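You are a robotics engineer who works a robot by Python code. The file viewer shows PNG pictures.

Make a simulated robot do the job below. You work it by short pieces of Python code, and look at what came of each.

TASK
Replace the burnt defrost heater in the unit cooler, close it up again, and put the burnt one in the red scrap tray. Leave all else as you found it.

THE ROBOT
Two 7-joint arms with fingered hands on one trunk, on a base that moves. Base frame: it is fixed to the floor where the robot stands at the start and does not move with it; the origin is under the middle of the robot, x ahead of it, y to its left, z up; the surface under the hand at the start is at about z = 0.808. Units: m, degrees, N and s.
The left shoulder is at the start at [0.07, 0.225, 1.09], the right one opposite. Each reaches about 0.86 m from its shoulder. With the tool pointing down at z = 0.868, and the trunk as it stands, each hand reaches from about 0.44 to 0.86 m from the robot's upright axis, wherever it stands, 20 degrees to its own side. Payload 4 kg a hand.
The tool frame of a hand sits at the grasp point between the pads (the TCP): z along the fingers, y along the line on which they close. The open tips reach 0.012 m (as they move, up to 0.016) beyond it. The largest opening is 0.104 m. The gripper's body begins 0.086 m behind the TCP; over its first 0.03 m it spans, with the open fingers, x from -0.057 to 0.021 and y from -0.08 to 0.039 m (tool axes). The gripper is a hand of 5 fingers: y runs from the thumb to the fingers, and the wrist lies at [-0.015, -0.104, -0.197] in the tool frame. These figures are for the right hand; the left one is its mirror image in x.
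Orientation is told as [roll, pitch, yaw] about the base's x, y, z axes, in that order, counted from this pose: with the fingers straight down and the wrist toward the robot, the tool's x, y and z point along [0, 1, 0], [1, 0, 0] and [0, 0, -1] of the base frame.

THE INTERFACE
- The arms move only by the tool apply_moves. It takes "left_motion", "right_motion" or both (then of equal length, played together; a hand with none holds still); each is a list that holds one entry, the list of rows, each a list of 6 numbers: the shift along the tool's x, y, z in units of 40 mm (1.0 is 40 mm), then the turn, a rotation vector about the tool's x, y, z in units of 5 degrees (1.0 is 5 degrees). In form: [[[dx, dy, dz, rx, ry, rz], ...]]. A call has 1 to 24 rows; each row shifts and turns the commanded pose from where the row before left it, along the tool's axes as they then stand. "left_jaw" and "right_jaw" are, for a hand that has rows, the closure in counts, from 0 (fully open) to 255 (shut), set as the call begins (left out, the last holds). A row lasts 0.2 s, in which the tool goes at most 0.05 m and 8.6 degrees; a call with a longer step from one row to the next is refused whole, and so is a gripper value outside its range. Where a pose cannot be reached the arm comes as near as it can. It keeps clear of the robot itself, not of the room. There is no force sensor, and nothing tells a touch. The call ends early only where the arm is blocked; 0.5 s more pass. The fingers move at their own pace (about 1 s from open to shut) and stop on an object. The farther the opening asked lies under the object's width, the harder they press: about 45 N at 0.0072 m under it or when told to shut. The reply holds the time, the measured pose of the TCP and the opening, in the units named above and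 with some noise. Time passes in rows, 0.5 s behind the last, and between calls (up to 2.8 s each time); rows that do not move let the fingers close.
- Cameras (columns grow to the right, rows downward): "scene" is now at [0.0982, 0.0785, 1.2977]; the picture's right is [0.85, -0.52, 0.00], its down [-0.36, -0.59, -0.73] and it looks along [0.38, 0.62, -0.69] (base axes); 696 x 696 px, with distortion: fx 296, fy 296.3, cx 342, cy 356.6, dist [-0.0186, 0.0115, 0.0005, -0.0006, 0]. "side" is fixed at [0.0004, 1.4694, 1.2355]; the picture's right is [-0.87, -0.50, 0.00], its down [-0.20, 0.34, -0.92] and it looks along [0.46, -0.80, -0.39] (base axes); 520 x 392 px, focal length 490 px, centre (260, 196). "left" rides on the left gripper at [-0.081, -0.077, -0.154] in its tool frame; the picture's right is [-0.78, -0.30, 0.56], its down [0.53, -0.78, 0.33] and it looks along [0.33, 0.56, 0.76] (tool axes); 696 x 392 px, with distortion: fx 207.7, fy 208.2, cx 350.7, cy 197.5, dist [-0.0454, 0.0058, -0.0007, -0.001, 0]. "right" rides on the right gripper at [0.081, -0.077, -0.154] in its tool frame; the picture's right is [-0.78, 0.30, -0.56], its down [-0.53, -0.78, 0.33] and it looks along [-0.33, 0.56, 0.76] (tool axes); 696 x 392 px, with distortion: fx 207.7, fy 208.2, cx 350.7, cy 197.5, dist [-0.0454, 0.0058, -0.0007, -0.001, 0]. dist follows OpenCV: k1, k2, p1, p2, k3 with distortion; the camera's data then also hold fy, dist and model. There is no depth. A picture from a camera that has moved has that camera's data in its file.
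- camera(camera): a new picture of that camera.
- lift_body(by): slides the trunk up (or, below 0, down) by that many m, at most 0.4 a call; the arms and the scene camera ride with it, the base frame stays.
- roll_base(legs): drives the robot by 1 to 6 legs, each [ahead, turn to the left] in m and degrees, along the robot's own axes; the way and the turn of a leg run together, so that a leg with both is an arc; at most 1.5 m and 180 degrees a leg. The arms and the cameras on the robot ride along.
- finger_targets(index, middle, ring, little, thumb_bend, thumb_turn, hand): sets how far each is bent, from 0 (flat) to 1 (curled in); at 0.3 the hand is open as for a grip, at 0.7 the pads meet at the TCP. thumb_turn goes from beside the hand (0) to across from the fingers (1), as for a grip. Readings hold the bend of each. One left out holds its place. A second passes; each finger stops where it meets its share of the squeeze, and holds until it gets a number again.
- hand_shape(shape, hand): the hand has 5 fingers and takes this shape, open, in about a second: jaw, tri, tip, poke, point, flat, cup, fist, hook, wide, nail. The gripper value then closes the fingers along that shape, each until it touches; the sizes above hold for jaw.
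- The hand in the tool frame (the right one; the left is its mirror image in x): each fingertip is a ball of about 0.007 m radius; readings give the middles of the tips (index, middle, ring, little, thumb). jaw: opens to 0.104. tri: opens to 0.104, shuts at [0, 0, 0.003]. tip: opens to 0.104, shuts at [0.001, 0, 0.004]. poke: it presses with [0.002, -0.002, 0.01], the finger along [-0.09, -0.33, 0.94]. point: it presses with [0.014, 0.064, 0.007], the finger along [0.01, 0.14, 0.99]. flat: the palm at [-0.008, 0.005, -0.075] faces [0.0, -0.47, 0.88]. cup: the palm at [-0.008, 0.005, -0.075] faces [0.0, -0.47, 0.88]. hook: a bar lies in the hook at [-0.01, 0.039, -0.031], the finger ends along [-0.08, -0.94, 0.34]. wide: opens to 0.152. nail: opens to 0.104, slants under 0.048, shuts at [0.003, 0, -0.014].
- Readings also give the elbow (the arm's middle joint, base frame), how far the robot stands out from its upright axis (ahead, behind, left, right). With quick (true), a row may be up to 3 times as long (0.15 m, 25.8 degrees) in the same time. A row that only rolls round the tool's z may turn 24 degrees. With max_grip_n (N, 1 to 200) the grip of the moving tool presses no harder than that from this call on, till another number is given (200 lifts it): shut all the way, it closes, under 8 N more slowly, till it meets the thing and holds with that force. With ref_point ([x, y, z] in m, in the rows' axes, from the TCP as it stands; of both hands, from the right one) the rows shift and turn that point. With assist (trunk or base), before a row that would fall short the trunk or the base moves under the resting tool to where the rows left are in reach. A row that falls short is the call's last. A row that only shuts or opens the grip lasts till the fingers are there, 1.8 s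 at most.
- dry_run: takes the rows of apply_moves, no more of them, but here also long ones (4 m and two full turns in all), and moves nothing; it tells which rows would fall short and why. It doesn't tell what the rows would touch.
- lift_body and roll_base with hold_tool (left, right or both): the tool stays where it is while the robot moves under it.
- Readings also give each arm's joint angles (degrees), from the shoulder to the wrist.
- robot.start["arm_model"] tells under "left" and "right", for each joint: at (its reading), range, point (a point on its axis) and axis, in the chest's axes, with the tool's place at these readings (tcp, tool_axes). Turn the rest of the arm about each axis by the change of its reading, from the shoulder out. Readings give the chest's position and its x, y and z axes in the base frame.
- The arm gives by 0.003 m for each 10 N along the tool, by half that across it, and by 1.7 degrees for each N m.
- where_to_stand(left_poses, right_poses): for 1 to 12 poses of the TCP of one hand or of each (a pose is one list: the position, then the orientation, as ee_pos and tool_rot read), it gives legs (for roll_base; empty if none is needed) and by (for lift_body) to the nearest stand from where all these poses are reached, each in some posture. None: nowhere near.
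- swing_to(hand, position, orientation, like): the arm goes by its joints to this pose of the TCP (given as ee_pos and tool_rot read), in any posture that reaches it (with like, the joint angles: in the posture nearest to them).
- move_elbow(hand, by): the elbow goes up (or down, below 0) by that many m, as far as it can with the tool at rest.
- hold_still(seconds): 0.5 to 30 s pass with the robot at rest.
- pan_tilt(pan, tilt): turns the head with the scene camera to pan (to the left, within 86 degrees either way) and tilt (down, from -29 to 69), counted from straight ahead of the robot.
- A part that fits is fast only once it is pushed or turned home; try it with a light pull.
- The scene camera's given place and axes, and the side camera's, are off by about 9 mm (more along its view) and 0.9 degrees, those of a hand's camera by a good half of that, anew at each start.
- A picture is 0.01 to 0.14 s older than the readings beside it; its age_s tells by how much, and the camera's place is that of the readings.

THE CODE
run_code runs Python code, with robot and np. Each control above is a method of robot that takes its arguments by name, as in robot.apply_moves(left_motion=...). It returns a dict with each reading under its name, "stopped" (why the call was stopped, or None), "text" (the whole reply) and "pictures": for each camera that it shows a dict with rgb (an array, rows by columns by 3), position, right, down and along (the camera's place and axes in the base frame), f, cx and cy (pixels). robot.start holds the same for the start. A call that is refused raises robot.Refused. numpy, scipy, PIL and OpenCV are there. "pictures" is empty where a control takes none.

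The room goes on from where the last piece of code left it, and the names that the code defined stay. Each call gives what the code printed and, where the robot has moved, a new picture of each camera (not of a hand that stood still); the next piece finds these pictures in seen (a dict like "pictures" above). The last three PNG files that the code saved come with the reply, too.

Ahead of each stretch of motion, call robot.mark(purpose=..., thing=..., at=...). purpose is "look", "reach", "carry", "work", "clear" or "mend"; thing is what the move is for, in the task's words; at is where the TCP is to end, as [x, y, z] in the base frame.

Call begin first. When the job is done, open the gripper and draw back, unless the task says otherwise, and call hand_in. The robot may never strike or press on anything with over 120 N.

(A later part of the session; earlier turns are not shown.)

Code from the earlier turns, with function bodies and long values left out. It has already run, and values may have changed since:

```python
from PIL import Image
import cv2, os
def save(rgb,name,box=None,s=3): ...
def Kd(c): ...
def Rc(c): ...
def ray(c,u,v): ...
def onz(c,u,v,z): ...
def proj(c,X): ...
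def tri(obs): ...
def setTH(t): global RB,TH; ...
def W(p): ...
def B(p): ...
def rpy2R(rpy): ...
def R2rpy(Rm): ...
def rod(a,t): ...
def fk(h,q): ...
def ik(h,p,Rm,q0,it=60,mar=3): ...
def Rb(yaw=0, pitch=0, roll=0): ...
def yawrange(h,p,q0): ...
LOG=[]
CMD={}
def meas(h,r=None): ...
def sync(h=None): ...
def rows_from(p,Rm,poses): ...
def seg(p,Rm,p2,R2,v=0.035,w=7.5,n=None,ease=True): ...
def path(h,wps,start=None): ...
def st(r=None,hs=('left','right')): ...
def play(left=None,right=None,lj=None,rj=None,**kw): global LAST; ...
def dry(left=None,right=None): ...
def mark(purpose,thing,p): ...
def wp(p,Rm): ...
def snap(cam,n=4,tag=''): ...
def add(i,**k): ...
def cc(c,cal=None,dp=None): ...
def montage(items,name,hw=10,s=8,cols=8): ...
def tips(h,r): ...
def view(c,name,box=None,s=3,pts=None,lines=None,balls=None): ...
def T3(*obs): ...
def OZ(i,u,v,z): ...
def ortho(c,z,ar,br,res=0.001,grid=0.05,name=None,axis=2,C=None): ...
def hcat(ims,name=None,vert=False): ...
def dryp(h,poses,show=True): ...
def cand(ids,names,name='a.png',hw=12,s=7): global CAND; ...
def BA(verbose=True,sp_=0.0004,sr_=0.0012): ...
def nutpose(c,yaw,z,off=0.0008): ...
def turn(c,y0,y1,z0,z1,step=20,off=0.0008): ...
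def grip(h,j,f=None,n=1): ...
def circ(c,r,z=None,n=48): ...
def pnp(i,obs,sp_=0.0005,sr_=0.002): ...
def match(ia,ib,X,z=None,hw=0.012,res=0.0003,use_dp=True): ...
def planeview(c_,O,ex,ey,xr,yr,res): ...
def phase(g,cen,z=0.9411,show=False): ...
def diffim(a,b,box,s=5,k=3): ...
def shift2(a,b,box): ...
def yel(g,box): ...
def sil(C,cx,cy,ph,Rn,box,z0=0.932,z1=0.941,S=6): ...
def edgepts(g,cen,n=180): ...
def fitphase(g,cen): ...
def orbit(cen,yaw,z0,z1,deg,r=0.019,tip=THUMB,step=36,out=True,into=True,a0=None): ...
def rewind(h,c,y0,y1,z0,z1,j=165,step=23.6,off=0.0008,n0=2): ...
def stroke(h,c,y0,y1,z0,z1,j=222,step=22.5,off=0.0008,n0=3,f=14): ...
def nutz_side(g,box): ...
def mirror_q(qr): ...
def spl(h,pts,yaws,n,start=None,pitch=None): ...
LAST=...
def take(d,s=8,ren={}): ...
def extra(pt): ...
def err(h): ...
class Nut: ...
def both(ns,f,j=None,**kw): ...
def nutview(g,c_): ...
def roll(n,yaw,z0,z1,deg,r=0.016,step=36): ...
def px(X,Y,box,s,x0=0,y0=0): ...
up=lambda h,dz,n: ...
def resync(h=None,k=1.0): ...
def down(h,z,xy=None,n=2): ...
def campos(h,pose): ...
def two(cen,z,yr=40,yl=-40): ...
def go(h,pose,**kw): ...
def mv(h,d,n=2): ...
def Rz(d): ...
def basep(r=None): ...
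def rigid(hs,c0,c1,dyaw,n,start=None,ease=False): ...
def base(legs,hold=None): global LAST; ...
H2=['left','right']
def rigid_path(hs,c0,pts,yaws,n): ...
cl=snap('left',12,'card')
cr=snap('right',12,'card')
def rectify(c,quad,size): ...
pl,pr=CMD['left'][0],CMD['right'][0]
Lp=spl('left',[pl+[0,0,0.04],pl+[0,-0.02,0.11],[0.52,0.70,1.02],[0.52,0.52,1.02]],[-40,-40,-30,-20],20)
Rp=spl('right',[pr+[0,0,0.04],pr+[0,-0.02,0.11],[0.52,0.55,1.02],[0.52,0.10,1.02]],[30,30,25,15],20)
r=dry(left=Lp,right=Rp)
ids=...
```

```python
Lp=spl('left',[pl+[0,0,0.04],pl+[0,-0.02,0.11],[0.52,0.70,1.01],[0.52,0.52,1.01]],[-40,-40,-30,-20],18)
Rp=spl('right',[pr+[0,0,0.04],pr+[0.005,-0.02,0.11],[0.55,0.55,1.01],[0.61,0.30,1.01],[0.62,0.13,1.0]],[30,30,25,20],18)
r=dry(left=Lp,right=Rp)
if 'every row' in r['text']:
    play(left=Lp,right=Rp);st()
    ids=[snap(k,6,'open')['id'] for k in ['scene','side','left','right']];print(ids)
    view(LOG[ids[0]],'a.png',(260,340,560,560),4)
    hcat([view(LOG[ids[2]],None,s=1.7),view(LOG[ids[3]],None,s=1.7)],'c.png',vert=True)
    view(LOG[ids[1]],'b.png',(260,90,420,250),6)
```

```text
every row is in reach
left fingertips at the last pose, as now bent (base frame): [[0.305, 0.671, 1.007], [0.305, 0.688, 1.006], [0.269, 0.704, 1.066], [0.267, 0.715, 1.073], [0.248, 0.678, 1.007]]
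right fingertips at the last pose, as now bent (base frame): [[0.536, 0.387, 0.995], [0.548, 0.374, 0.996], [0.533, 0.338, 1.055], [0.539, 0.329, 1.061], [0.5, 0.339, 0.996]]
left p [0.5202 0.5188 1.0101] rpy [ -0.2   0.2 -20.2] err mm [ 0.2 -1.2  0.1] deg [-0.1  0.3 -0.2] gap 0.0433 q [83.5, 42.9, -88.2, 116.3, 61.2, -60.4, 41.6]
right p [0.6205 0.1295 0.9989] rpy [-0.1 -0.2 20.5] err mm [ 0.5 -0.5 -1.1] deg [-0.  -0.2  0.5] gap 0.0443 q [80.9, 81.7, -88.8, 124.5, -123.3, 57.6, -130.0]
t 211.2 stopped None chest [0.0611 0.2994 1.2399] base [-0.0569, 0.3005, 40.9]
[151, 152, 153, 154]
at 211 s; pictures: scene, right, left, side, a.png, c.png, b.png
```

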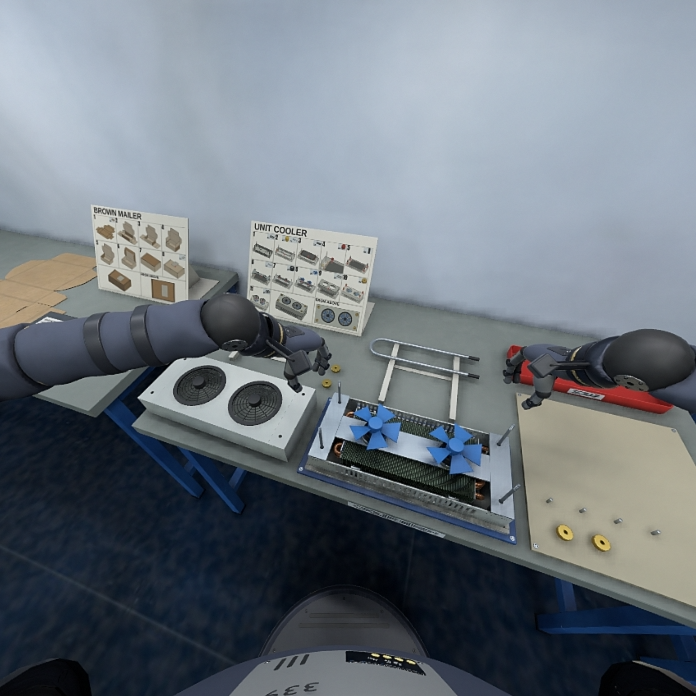

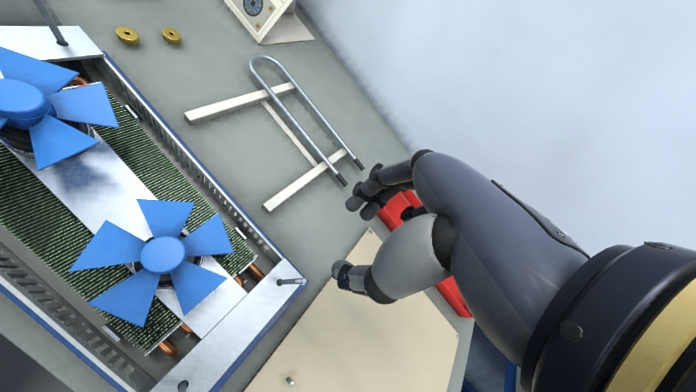

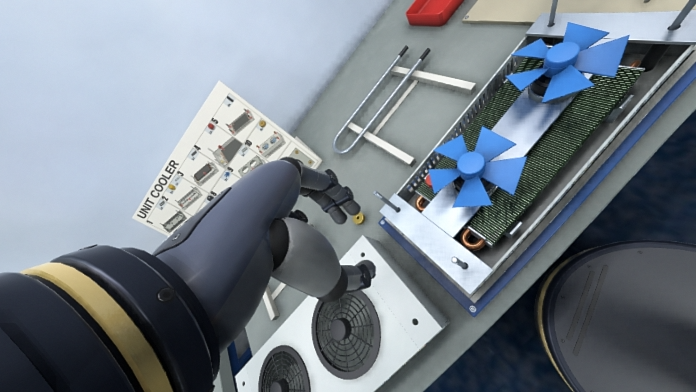

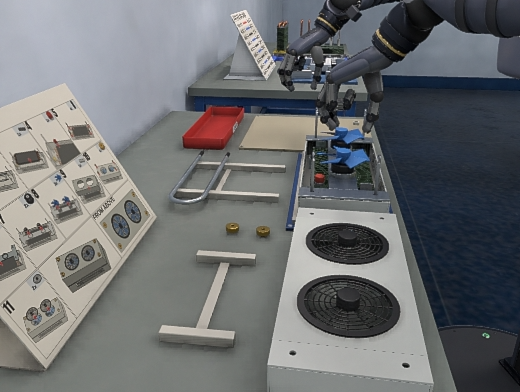

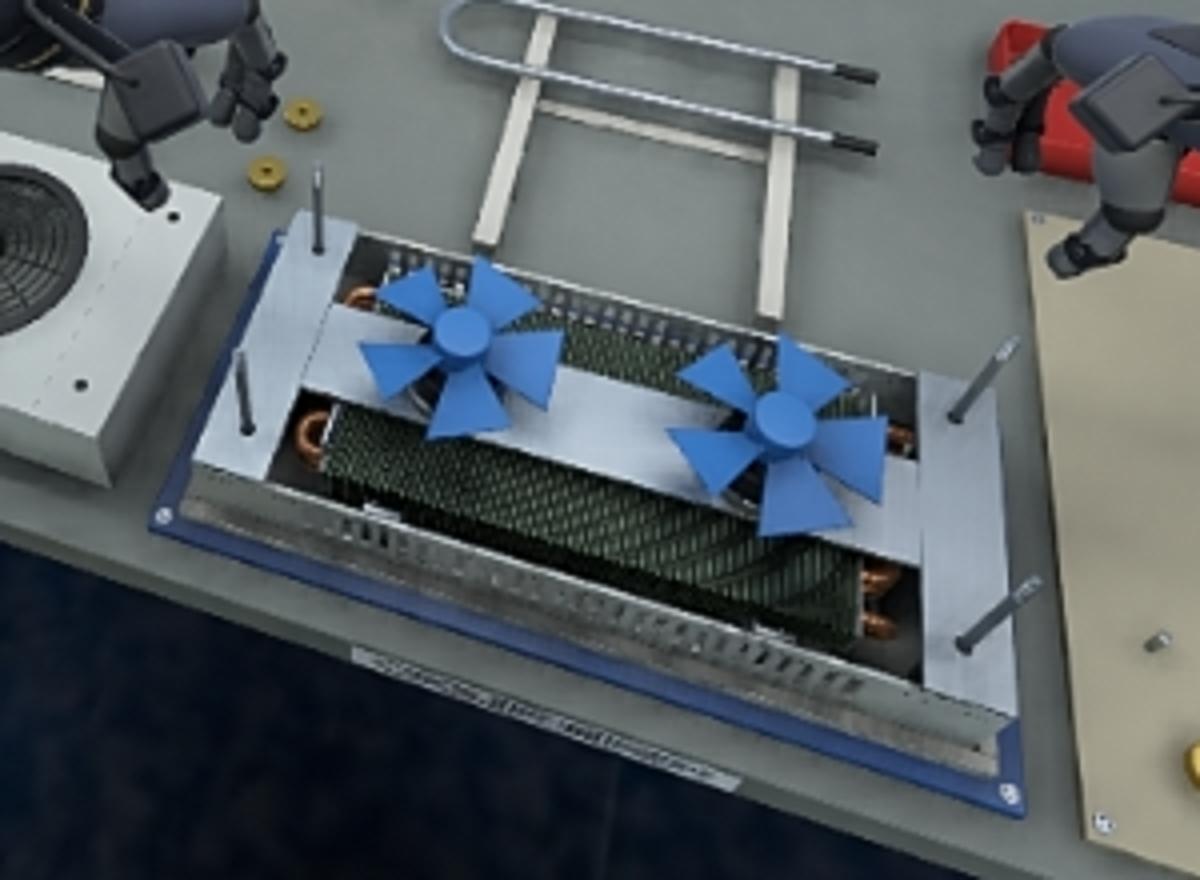

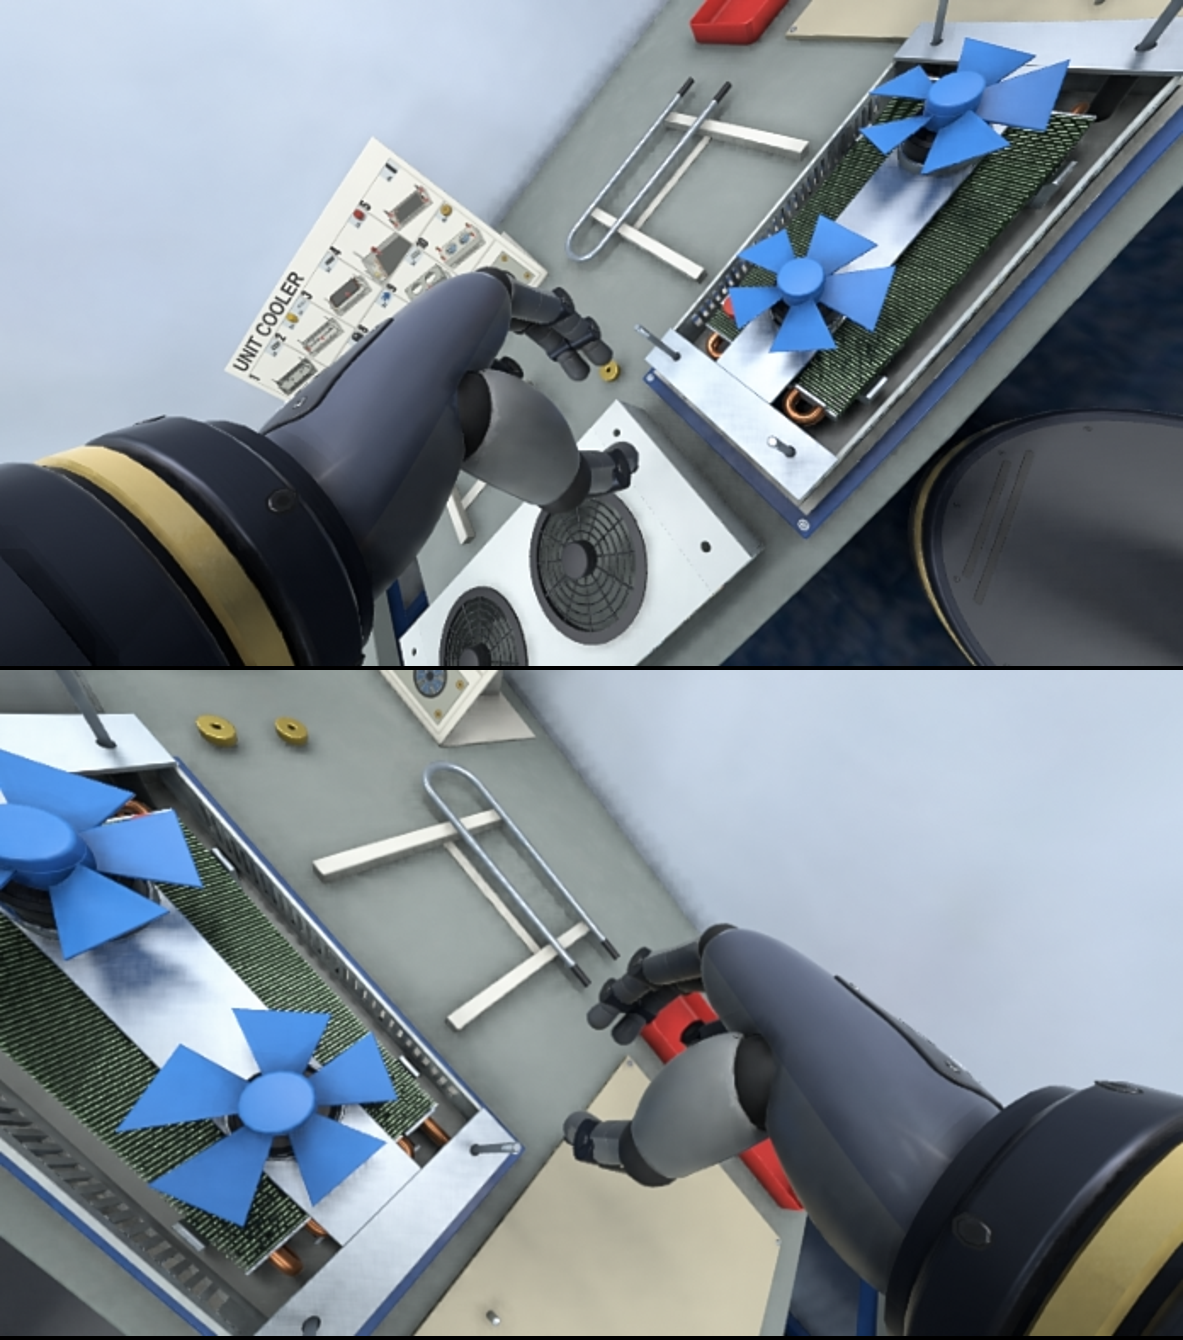

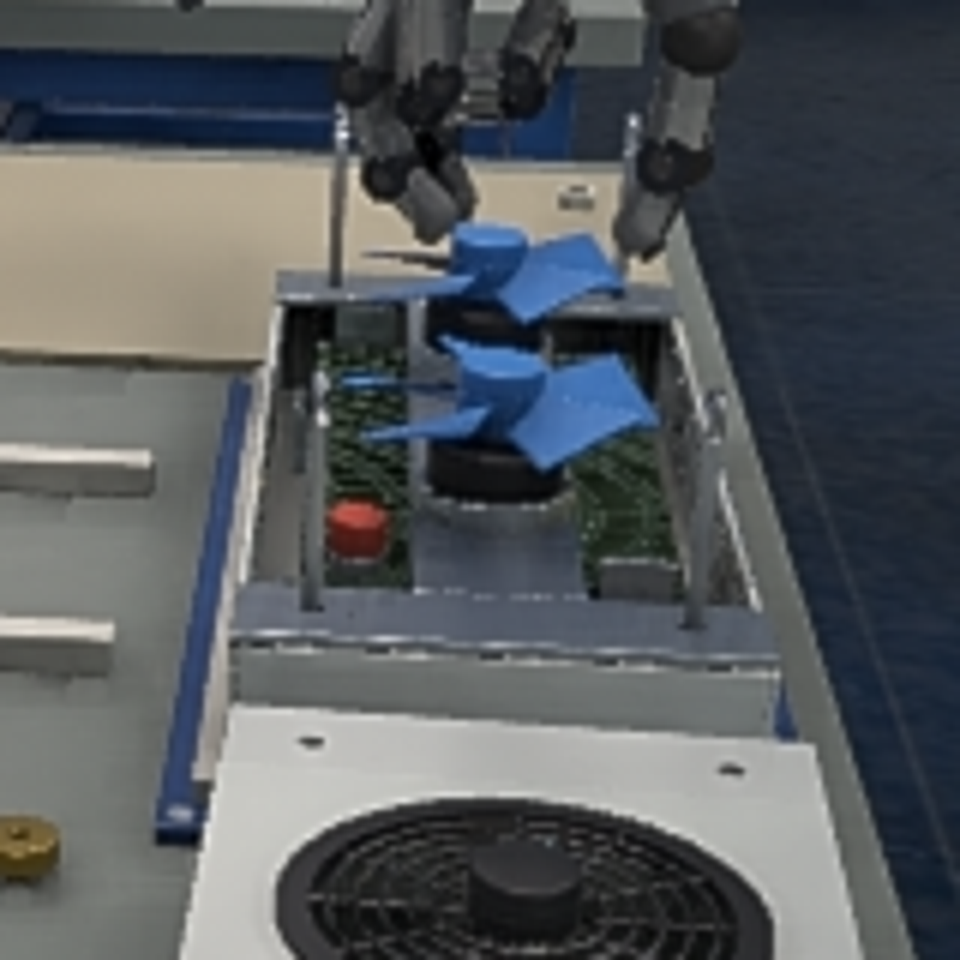

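```python
ims=[ortho(LOG[i],0.865,(0.41,0.63),(0.07,0.53),0.0004,0.02) for i in (151,153,154)]
hcat(ims[:2],'a.png',vert=True);ims[2].save('b.png')
view(LOG[154],'c.png',(0,20,320,392),3.5)
```

```text
at 211 s; pictures: a.png, b.png, c.png
```

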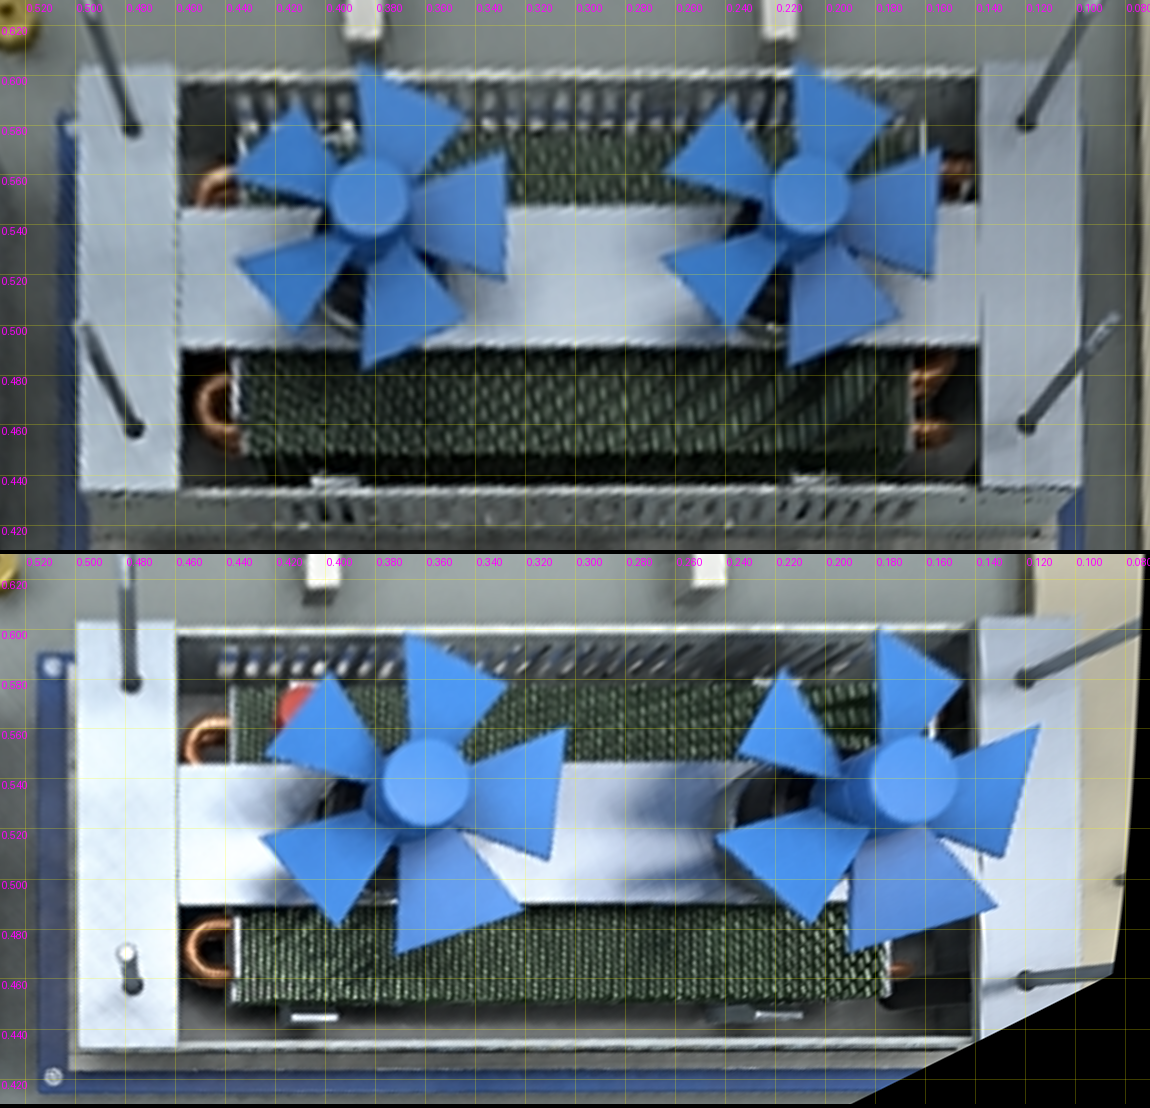

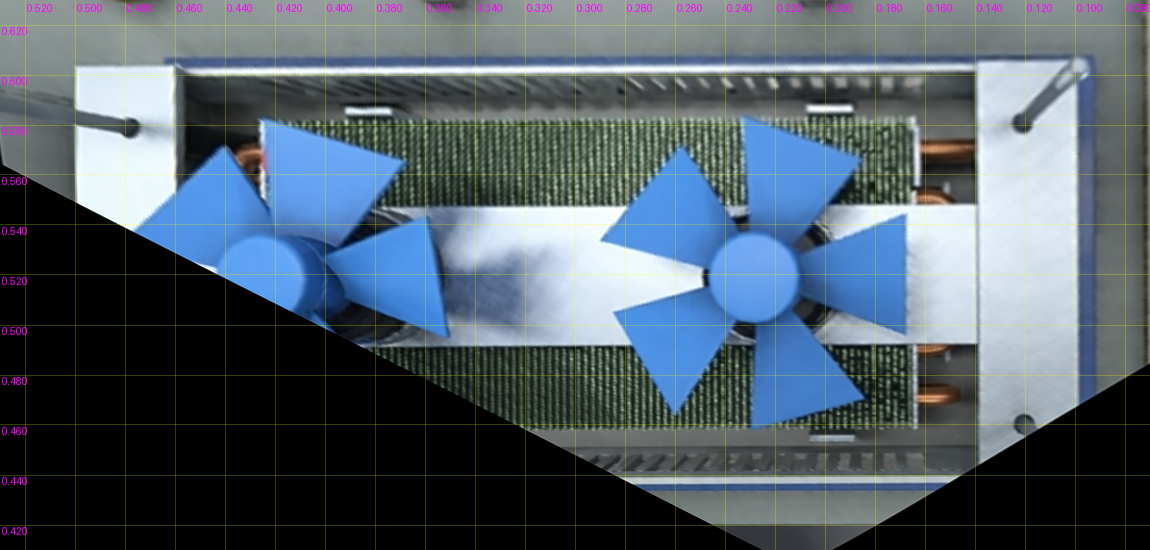

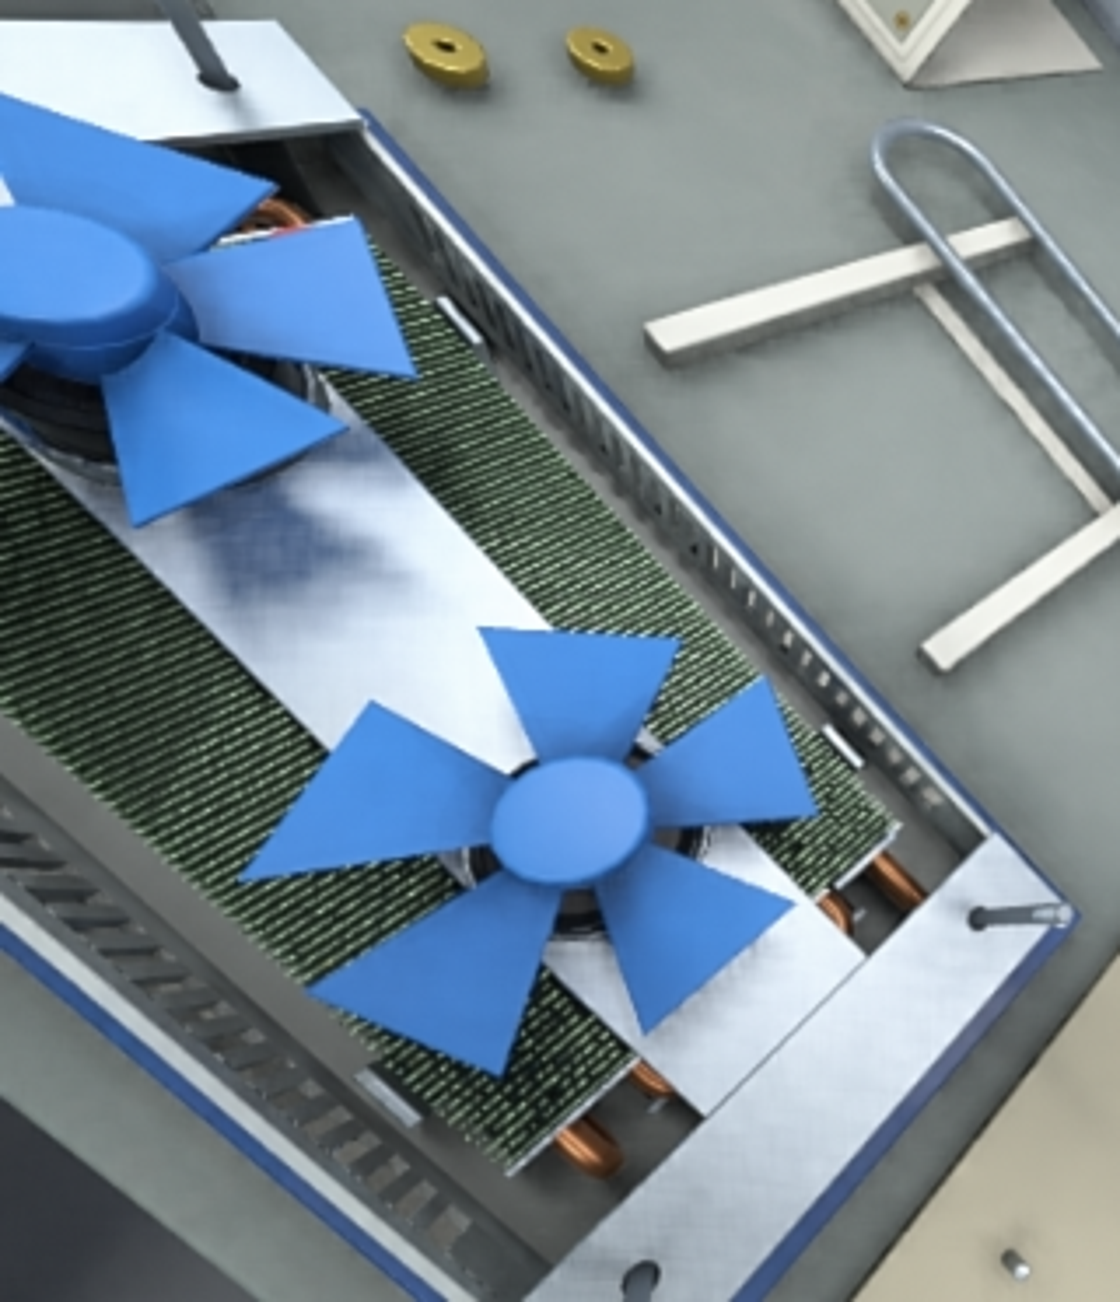

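```python
def opx(i,X,Y,z=0.865,ar=(0.41,0.63),br=(0.07,0.53),res=0.0004,y0=0):
    p=np.array([ar[1]-(Y-y0)*res,br[1]-X*res,z]);u,v=proj(cc(LOG[i]),p[None])[0];return (i,u,v)
o1=lambda X,Y:opx(151,X,Y);o2=lambda X,Y:opx(153,X,Y,y0=554);o3=lambda X,Y:opx(154,X,Y)
print('hubL');T3(o1(369,199),o2(426,783),o3(261,279))
print('hubR');T3(o1(811,196),o2(914,779),o3(754,278))
print('L blades');
T3(o1(505,151),o2(567,727),o3(429,216));T3(o1(505,281),o2(549,860),o3(449,338))
T3(o1(469,120),o2(508,684),o3(406,161));T3(o1(357,61),o2(404,632),o3(261,119));T3(o1(466,316),o2(526,910))
print('R blades')
T3(o1(664,172),o2(736,756),o3(600,240));T3(o1(661,258),o2(716,835),o3(613,312));T3(o1(725,100),o2(783,667),o3(681,146));T3(o1(728,331),o2(809,924),o3(675,416))
print('holes');
for a in [(o1(133,130),o2(131,685),o3(130,128)),(o1(1026,123),o2(1024,679),o3(1022,123)),(o1(1027,425),o2(1026,981),o3(1024,424)),(o1(136,429),o2(133,985))]:T3(*a)
print('spine corners')
T3(o1(980,346),o3(978,344));T3(o1(979,207),o3(977,204));T3(o1(179,349),o2(178,905));T3(o1(179,209),o2(178,765))
print('coil corners');T3(o1(924,121),o3(917,116));T3(o1(913,447),o3(917,428),o2(888,997));T3(o1(237,453),o2(237,1003))
print('tabs');T3(o1(335,482),o2(314,1017));T3(o1(816,478),o2(779,1015),o3(832,438));T3(o2(777,682),o3(830,109))
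```

```text
hubL
[0.5187 0.3789 0.9171] [[-0.1, -0.1], [-0.5, -0.2], [-0.8, 0.9]]
hubR
[0.5192 0.2184 0.918 ] [[-0.3, -0.2], [-0.2, -0.1], [-0.0, 0.9]]
L blades
[0.54   0.3289 0.9108] [[0.0, 0.0], [-0.4, -0.1], [-0.4, 0.3]]
[0.4981 0.3289 0.8998] [[-0.1, 0.0], [-0.4, -0.2], [-0.4, 0.4]]
[0.5598 0.3432 0.8998] [[-0.3, -0.5], [0.2, -0.2], [-0.0, 1.0]]
[0.5722 0.3839 0.9116] [[-0.3, 0.1], [-0.3, -0.5], [-0.2, 0.5]]
[0.4774 0.3436 0.9132] [[-0.2, 0.2], [-0.2, -0.4]]
R blades
[0.5313 0.2711 0.911 ] [[-0.4, 0.2], [-1.2, -0.7], [-0.7, 1.2]]
[0.5067 0.2706 0.9006] [[-0.2, -0.2], [-0.6, -0.1], [-0.6, 1.2]]
[0.5653 0.247  0.9012] [[-0.4, -0.1], [0.1, -0.3], [0.3, 0.4]]
[0.4732 0.2468 0.9109] [[-0.0, 0.2], [-0.6, -0.2], [-0.5, 0.2]]
holes
[0.5782 0.4774 0.8649] [[-0.2, -0.1], [-0.2, -0.3], [-0.3, 0.6]]
[0.5804 0.1205 0.8653] [[-0.4, -0.0], [-0.3, -0.2], [0.2, 0.7]]
[0.4598 0.1198 0.865 ] [[-0.3, -0.0], [-1.0, 0.1], [-0.1, 1.1]]
[0.458  0.4762 0.865 ] [[-0.3, 0.1], [0.1, -0.6]]
spine corners
[0.4921 0.1382 0.8641] [[-0.3, -0.1], [0.2, 0.5]]
[0.5483 0.1384 0.8634] [[-0.3, -0.2], [0.2, 0.5]]
[0.4897 0.4585 0.8658] [[-0.2, 0.1], [-0.0, -0.3]]
[0.5459 0.4586 0.8653] [[-0.1, 0.1], [-0.1, -0.3]]
coil corners
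[0.5829 0.1617 0.8644] [[-0.7, -0.5], [0.3, 1.4]]
[0.4555 0.1621 0.8529] [[-0.5, 0.4], [-0.3, 0.9], [-1.2, -0.7]]
[0.4503 0.4353 0.8623] [[0.2, -0.1], [0.0, 0.4]]
tabs
[0.447  0.3986 0.8407] [[-0.2, 0.1], [-0.1, -0.4]]
[0.4484 0.1984 0.8414] [[-0.2, 0.1], [-0.9, -0.3], [-0.5, 0.8]]
[0.5914 0.1995 0.8415] [[-0.2, -0.0], [-0.1, 0.2]]
at 211 s; pictures: none, as the robot has not moved
```

```python
BC=np.array([0.5191,0.2985])
mark('reach','motor bracket',[*BC,0.865])
base([[0,-18.1]])
def fingers(h,**kw):
    global LAST
    LAST=robot.finger_targets(hand=h,**kw);r=LAST
    print(h,'bend',r[h+'_bend'],'tips',r[h+'_fingertips'],'gap',r[h+'_finger_gap'],r[h+'_shape'])
fingers('left',index=0.42,middle=0.42,thumb_bend=0.42,ring=0.05,little=0.05)
st()
```

```text
base [0.0623 0.2955 0.    ] 0.1999999999999993 None
left bend [0.42, 0.42, 0.82, 0.84, 0.42, 1.0] tips [[-0.0056, 0.0432, 0.0039], [0.011, 0.0435, 0.0043], [0.0271, 0.0003, -0.0337], [0.0382, -0.0033, -0.0432], [0.0021, -0.0436, 0.0028]] gap 0.0727 fingers
left p [0.5653 0.365  1.0107] rpy [ -0.2   0.2 -38.2] err mm [ 1.2 -0.6  0.7] deg [-0.   0.3 -0.3] gap 0.0727 q [83.5, 43.0, -88.2, 116.3, 61.3, -60.4, 41.5]
right p [ 0.539  -0.0349  1.0002] rpy [ 0.2 -0.1  1.9] err mm [-0.4  1.4  0.2] deg [ 0.2 -0.1 -0.2] gap 0.0443 q [80.9, 81.7, -88.7, 124.5, -123.2, 57.8, -129.5]
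t 214.4 stopped None chest [0.0615 0.2993 1.2392] base [-0.0571, 0.2965, 23.0]
at 214 s; pictures: scene, right, left, side
```

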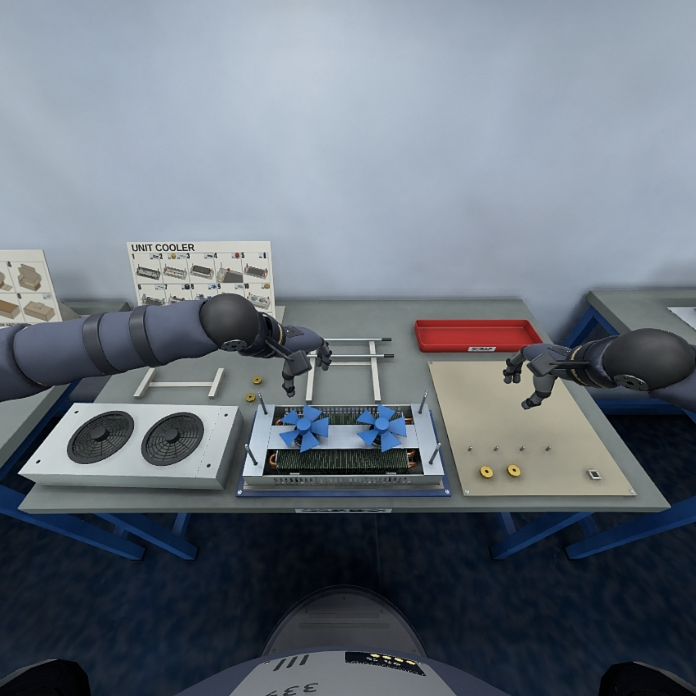

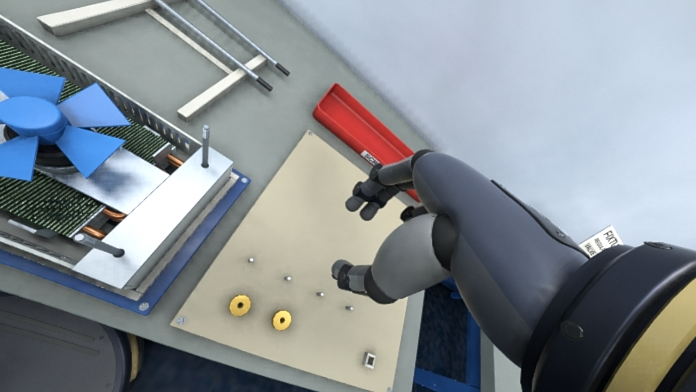

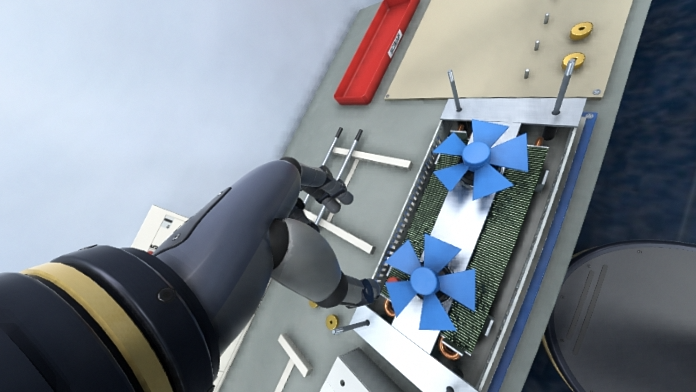

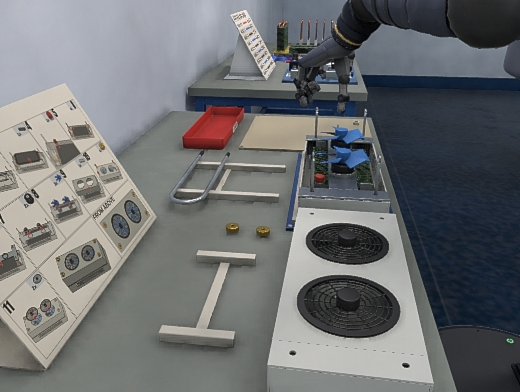

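```python
Lp=spl('left',[[0.53,0.315,0.995],[0.5191,0.296,0.96]],[-38,0.35],6)
r=dry(left=Lp+seg(*Lp[-1],[0.5191,0.296,0.865],Rb(0.35)))
if 'every row' in r['text']:
    play(left=Lp);st(hs=['left']);print(LAST['left_bend'],LAST['left_fingertips'])
    ids=[snap(k,6,'over spine')['id'] for k in ['scene','side','left','right']];print(ids)
    view(LOG[ids[1]],'b.png',(260,60,420,220),6);view(LOG[ids[2]],'a.png',s=1.7);view(LOG[ids[3]],'c.png',s=1.7)
```

```text
every row is in reach
left fingertips at the last pose, as now bent (base frame): [[0.405, 0.486, 0.861], [0.399, 0.501, 0.861], [0.353, 0.5, 0.9], [0.346, 0.509, 0.909], [0.322, 0.459, 0.863]]
left p [0.5197 0.2971 0.9609] rpy [ 0.   0.3 -0.1] err mm [0.6 1.1 0.9] deg [-0.   0.3 -0.4] gap 0.0727 q [75.9, 20.9, -92.0, 118.1, 38.6, -94.4, 96.0]
t 216.2 stopped None chest [0.0623 0.2984 1.2409] base [-0.0571, 0.2965, 23.0]
[0.42, 0.42, 0.46, 0.55, 0.43, 1.0] [[-0.0056, 0.0432, 0.0039], [0.011, 0.0435, 0.0043], [0.0291, 0.0428, -0.012], [0.0422, 0.0326, -0.0252], [0.0021, -0.0436, 0.0028]]
[155, 156, 157, 158]
at 216 s; pictures: scene, left, side, b.png, a.png, c.png
```

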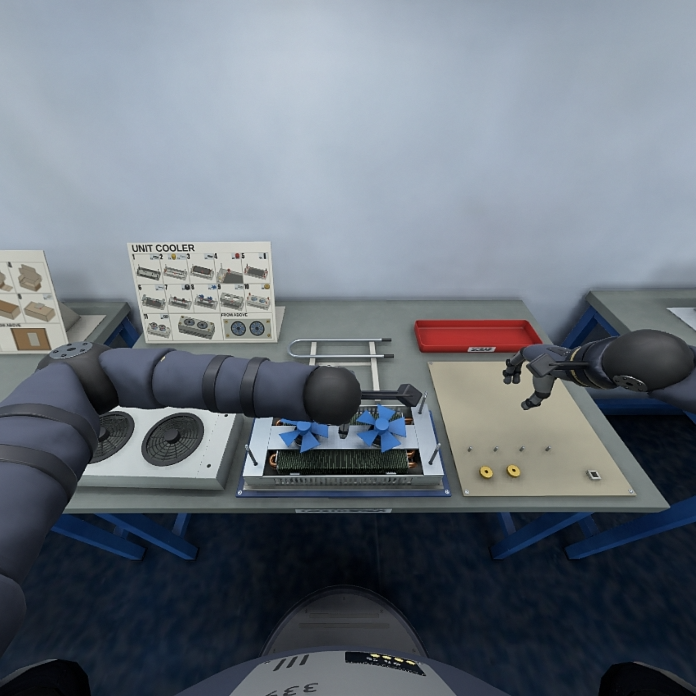

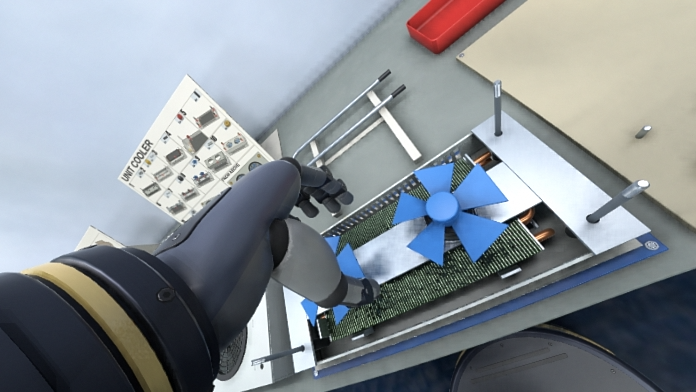

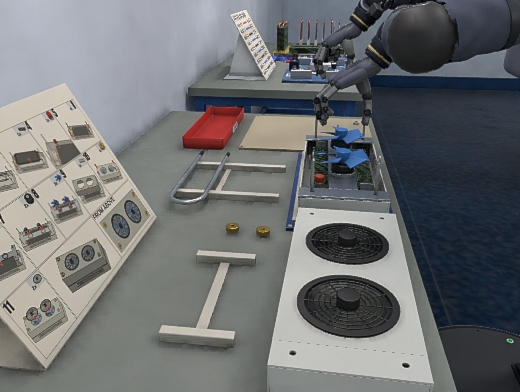

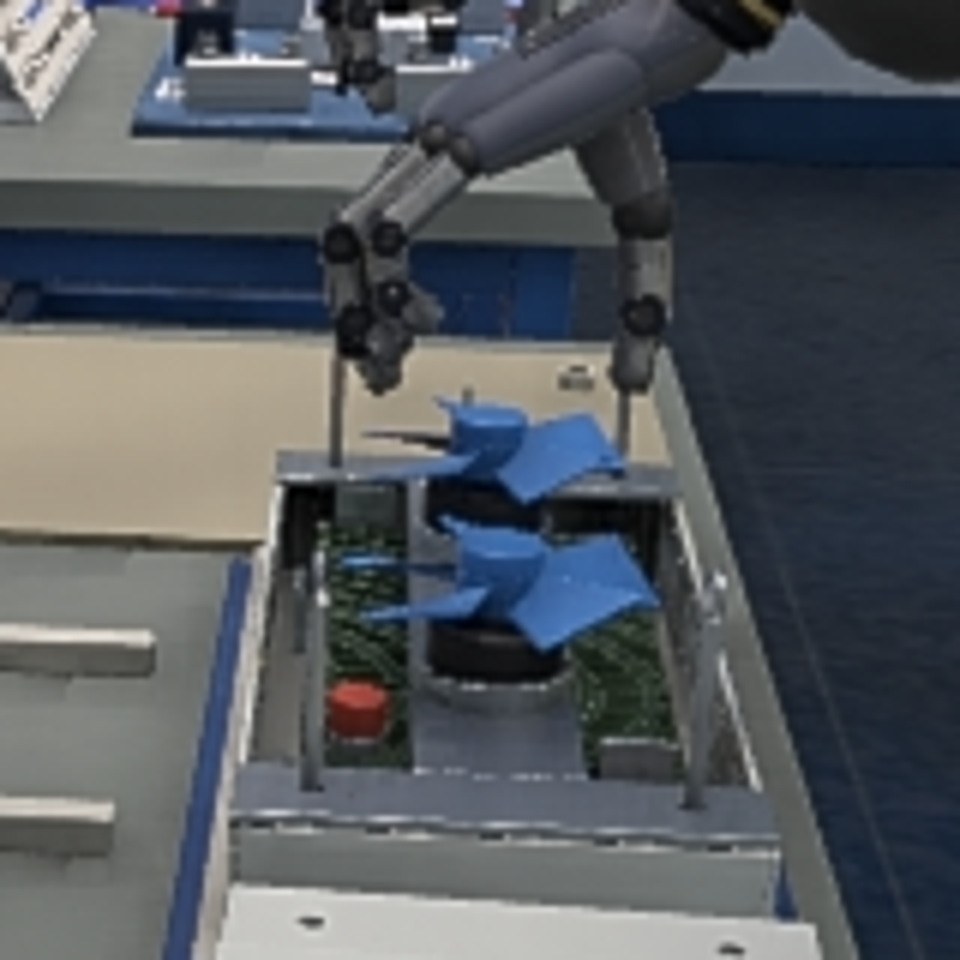

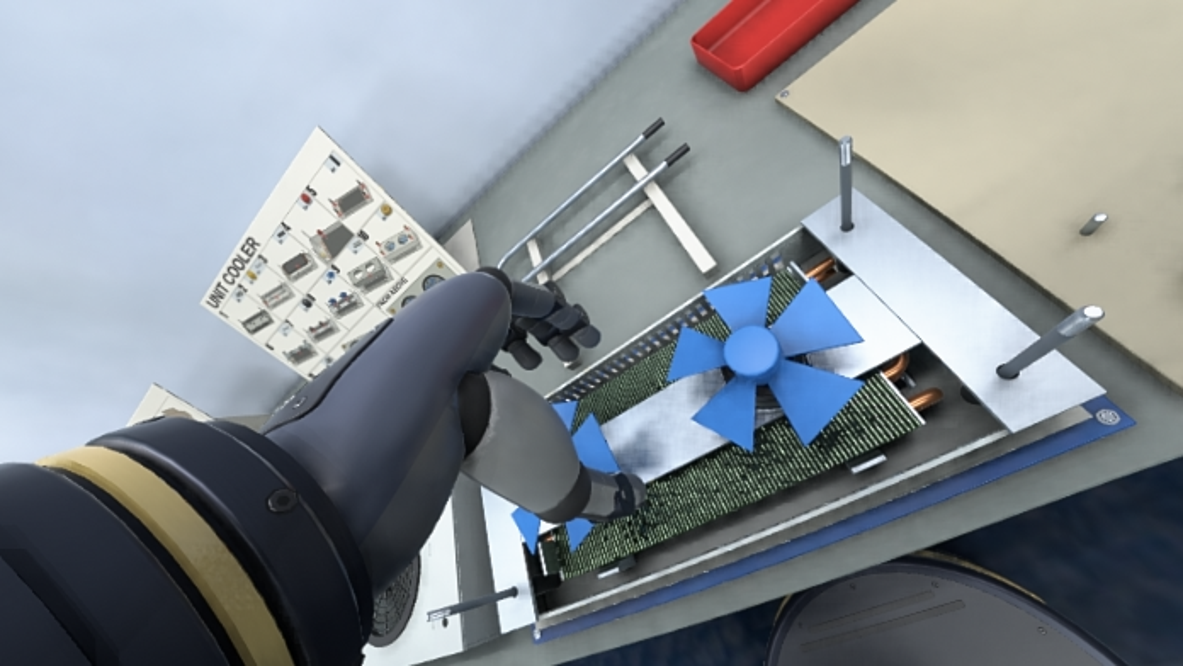

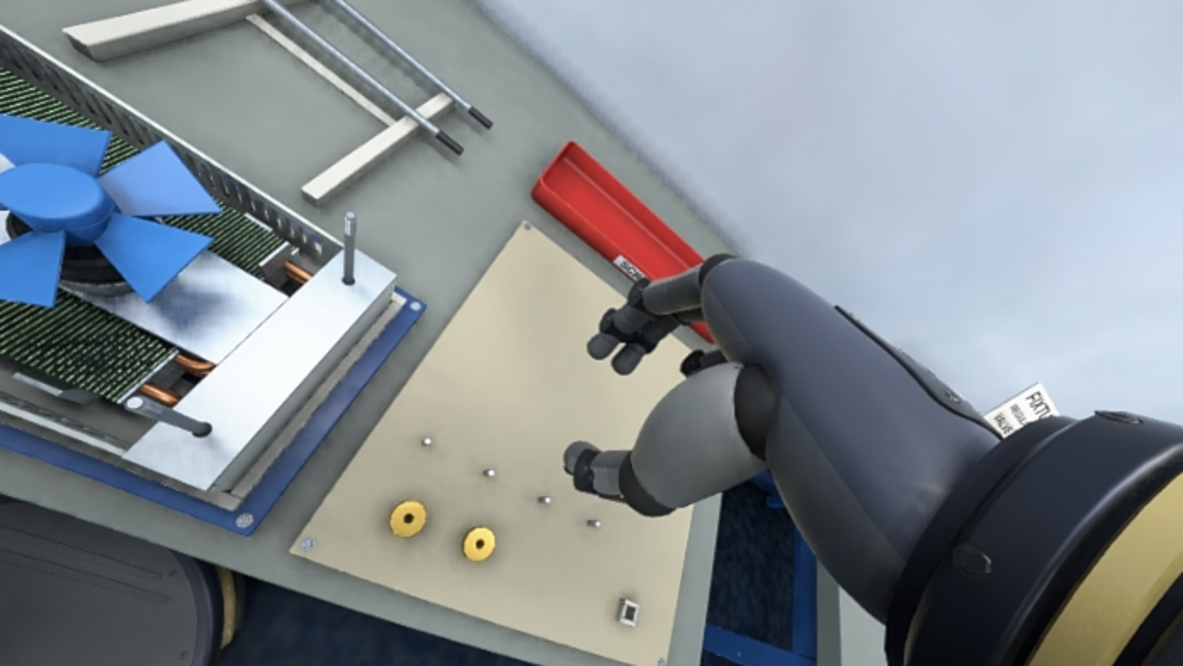

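```python
play(left=go('left',([0.5187,0.2953,0.902],Rb(0.6,-0.2)),n=8));st(hs=['left']);print(LAST['left_bend'],LAST['left_fingertips'])
ids=[snap(k,6,'near spine')['id'] for k in ['scene','side','left','right']];print(ids)
view(LOG[ids[1]],'b.png',(260,60,420,220),6);view(LOG[ids[2]],'a.png',(200,60,560,392),3);view(LOG[ids[3]],'c.png',(0,0,300,300),3)
```

```text
left p [0.5183 0.2958 0.9022] rpy [0.2 0.4 0.4] err mm [-0.4  0.5  0.2] deg [ 0.2  0.6 -0.2] gap 0.0727 q [70.8, 20.2, -97.2, 114.1, 31.4, -90.2, 98.0]
t 218.3 stopped None chest [0.0624 0.2982 1.2404] base [-0.0571, 0.2965, 23.0]
[0.42, 0.42, 0.22, 0.31, 0.42, 1.0] [[-0.0056, 0.0432, 0.0039], [0.011, 0.0435, 0.0043], [0.0301, 0.0718, -0.0094], [0.0468, 0.058, -0.0252], [0.0021, -0.0436, 0.0028]]
[159, 160, 161, 162]
at 218 s; pictures: scene, left, side, b.png, a.png, c.png
```

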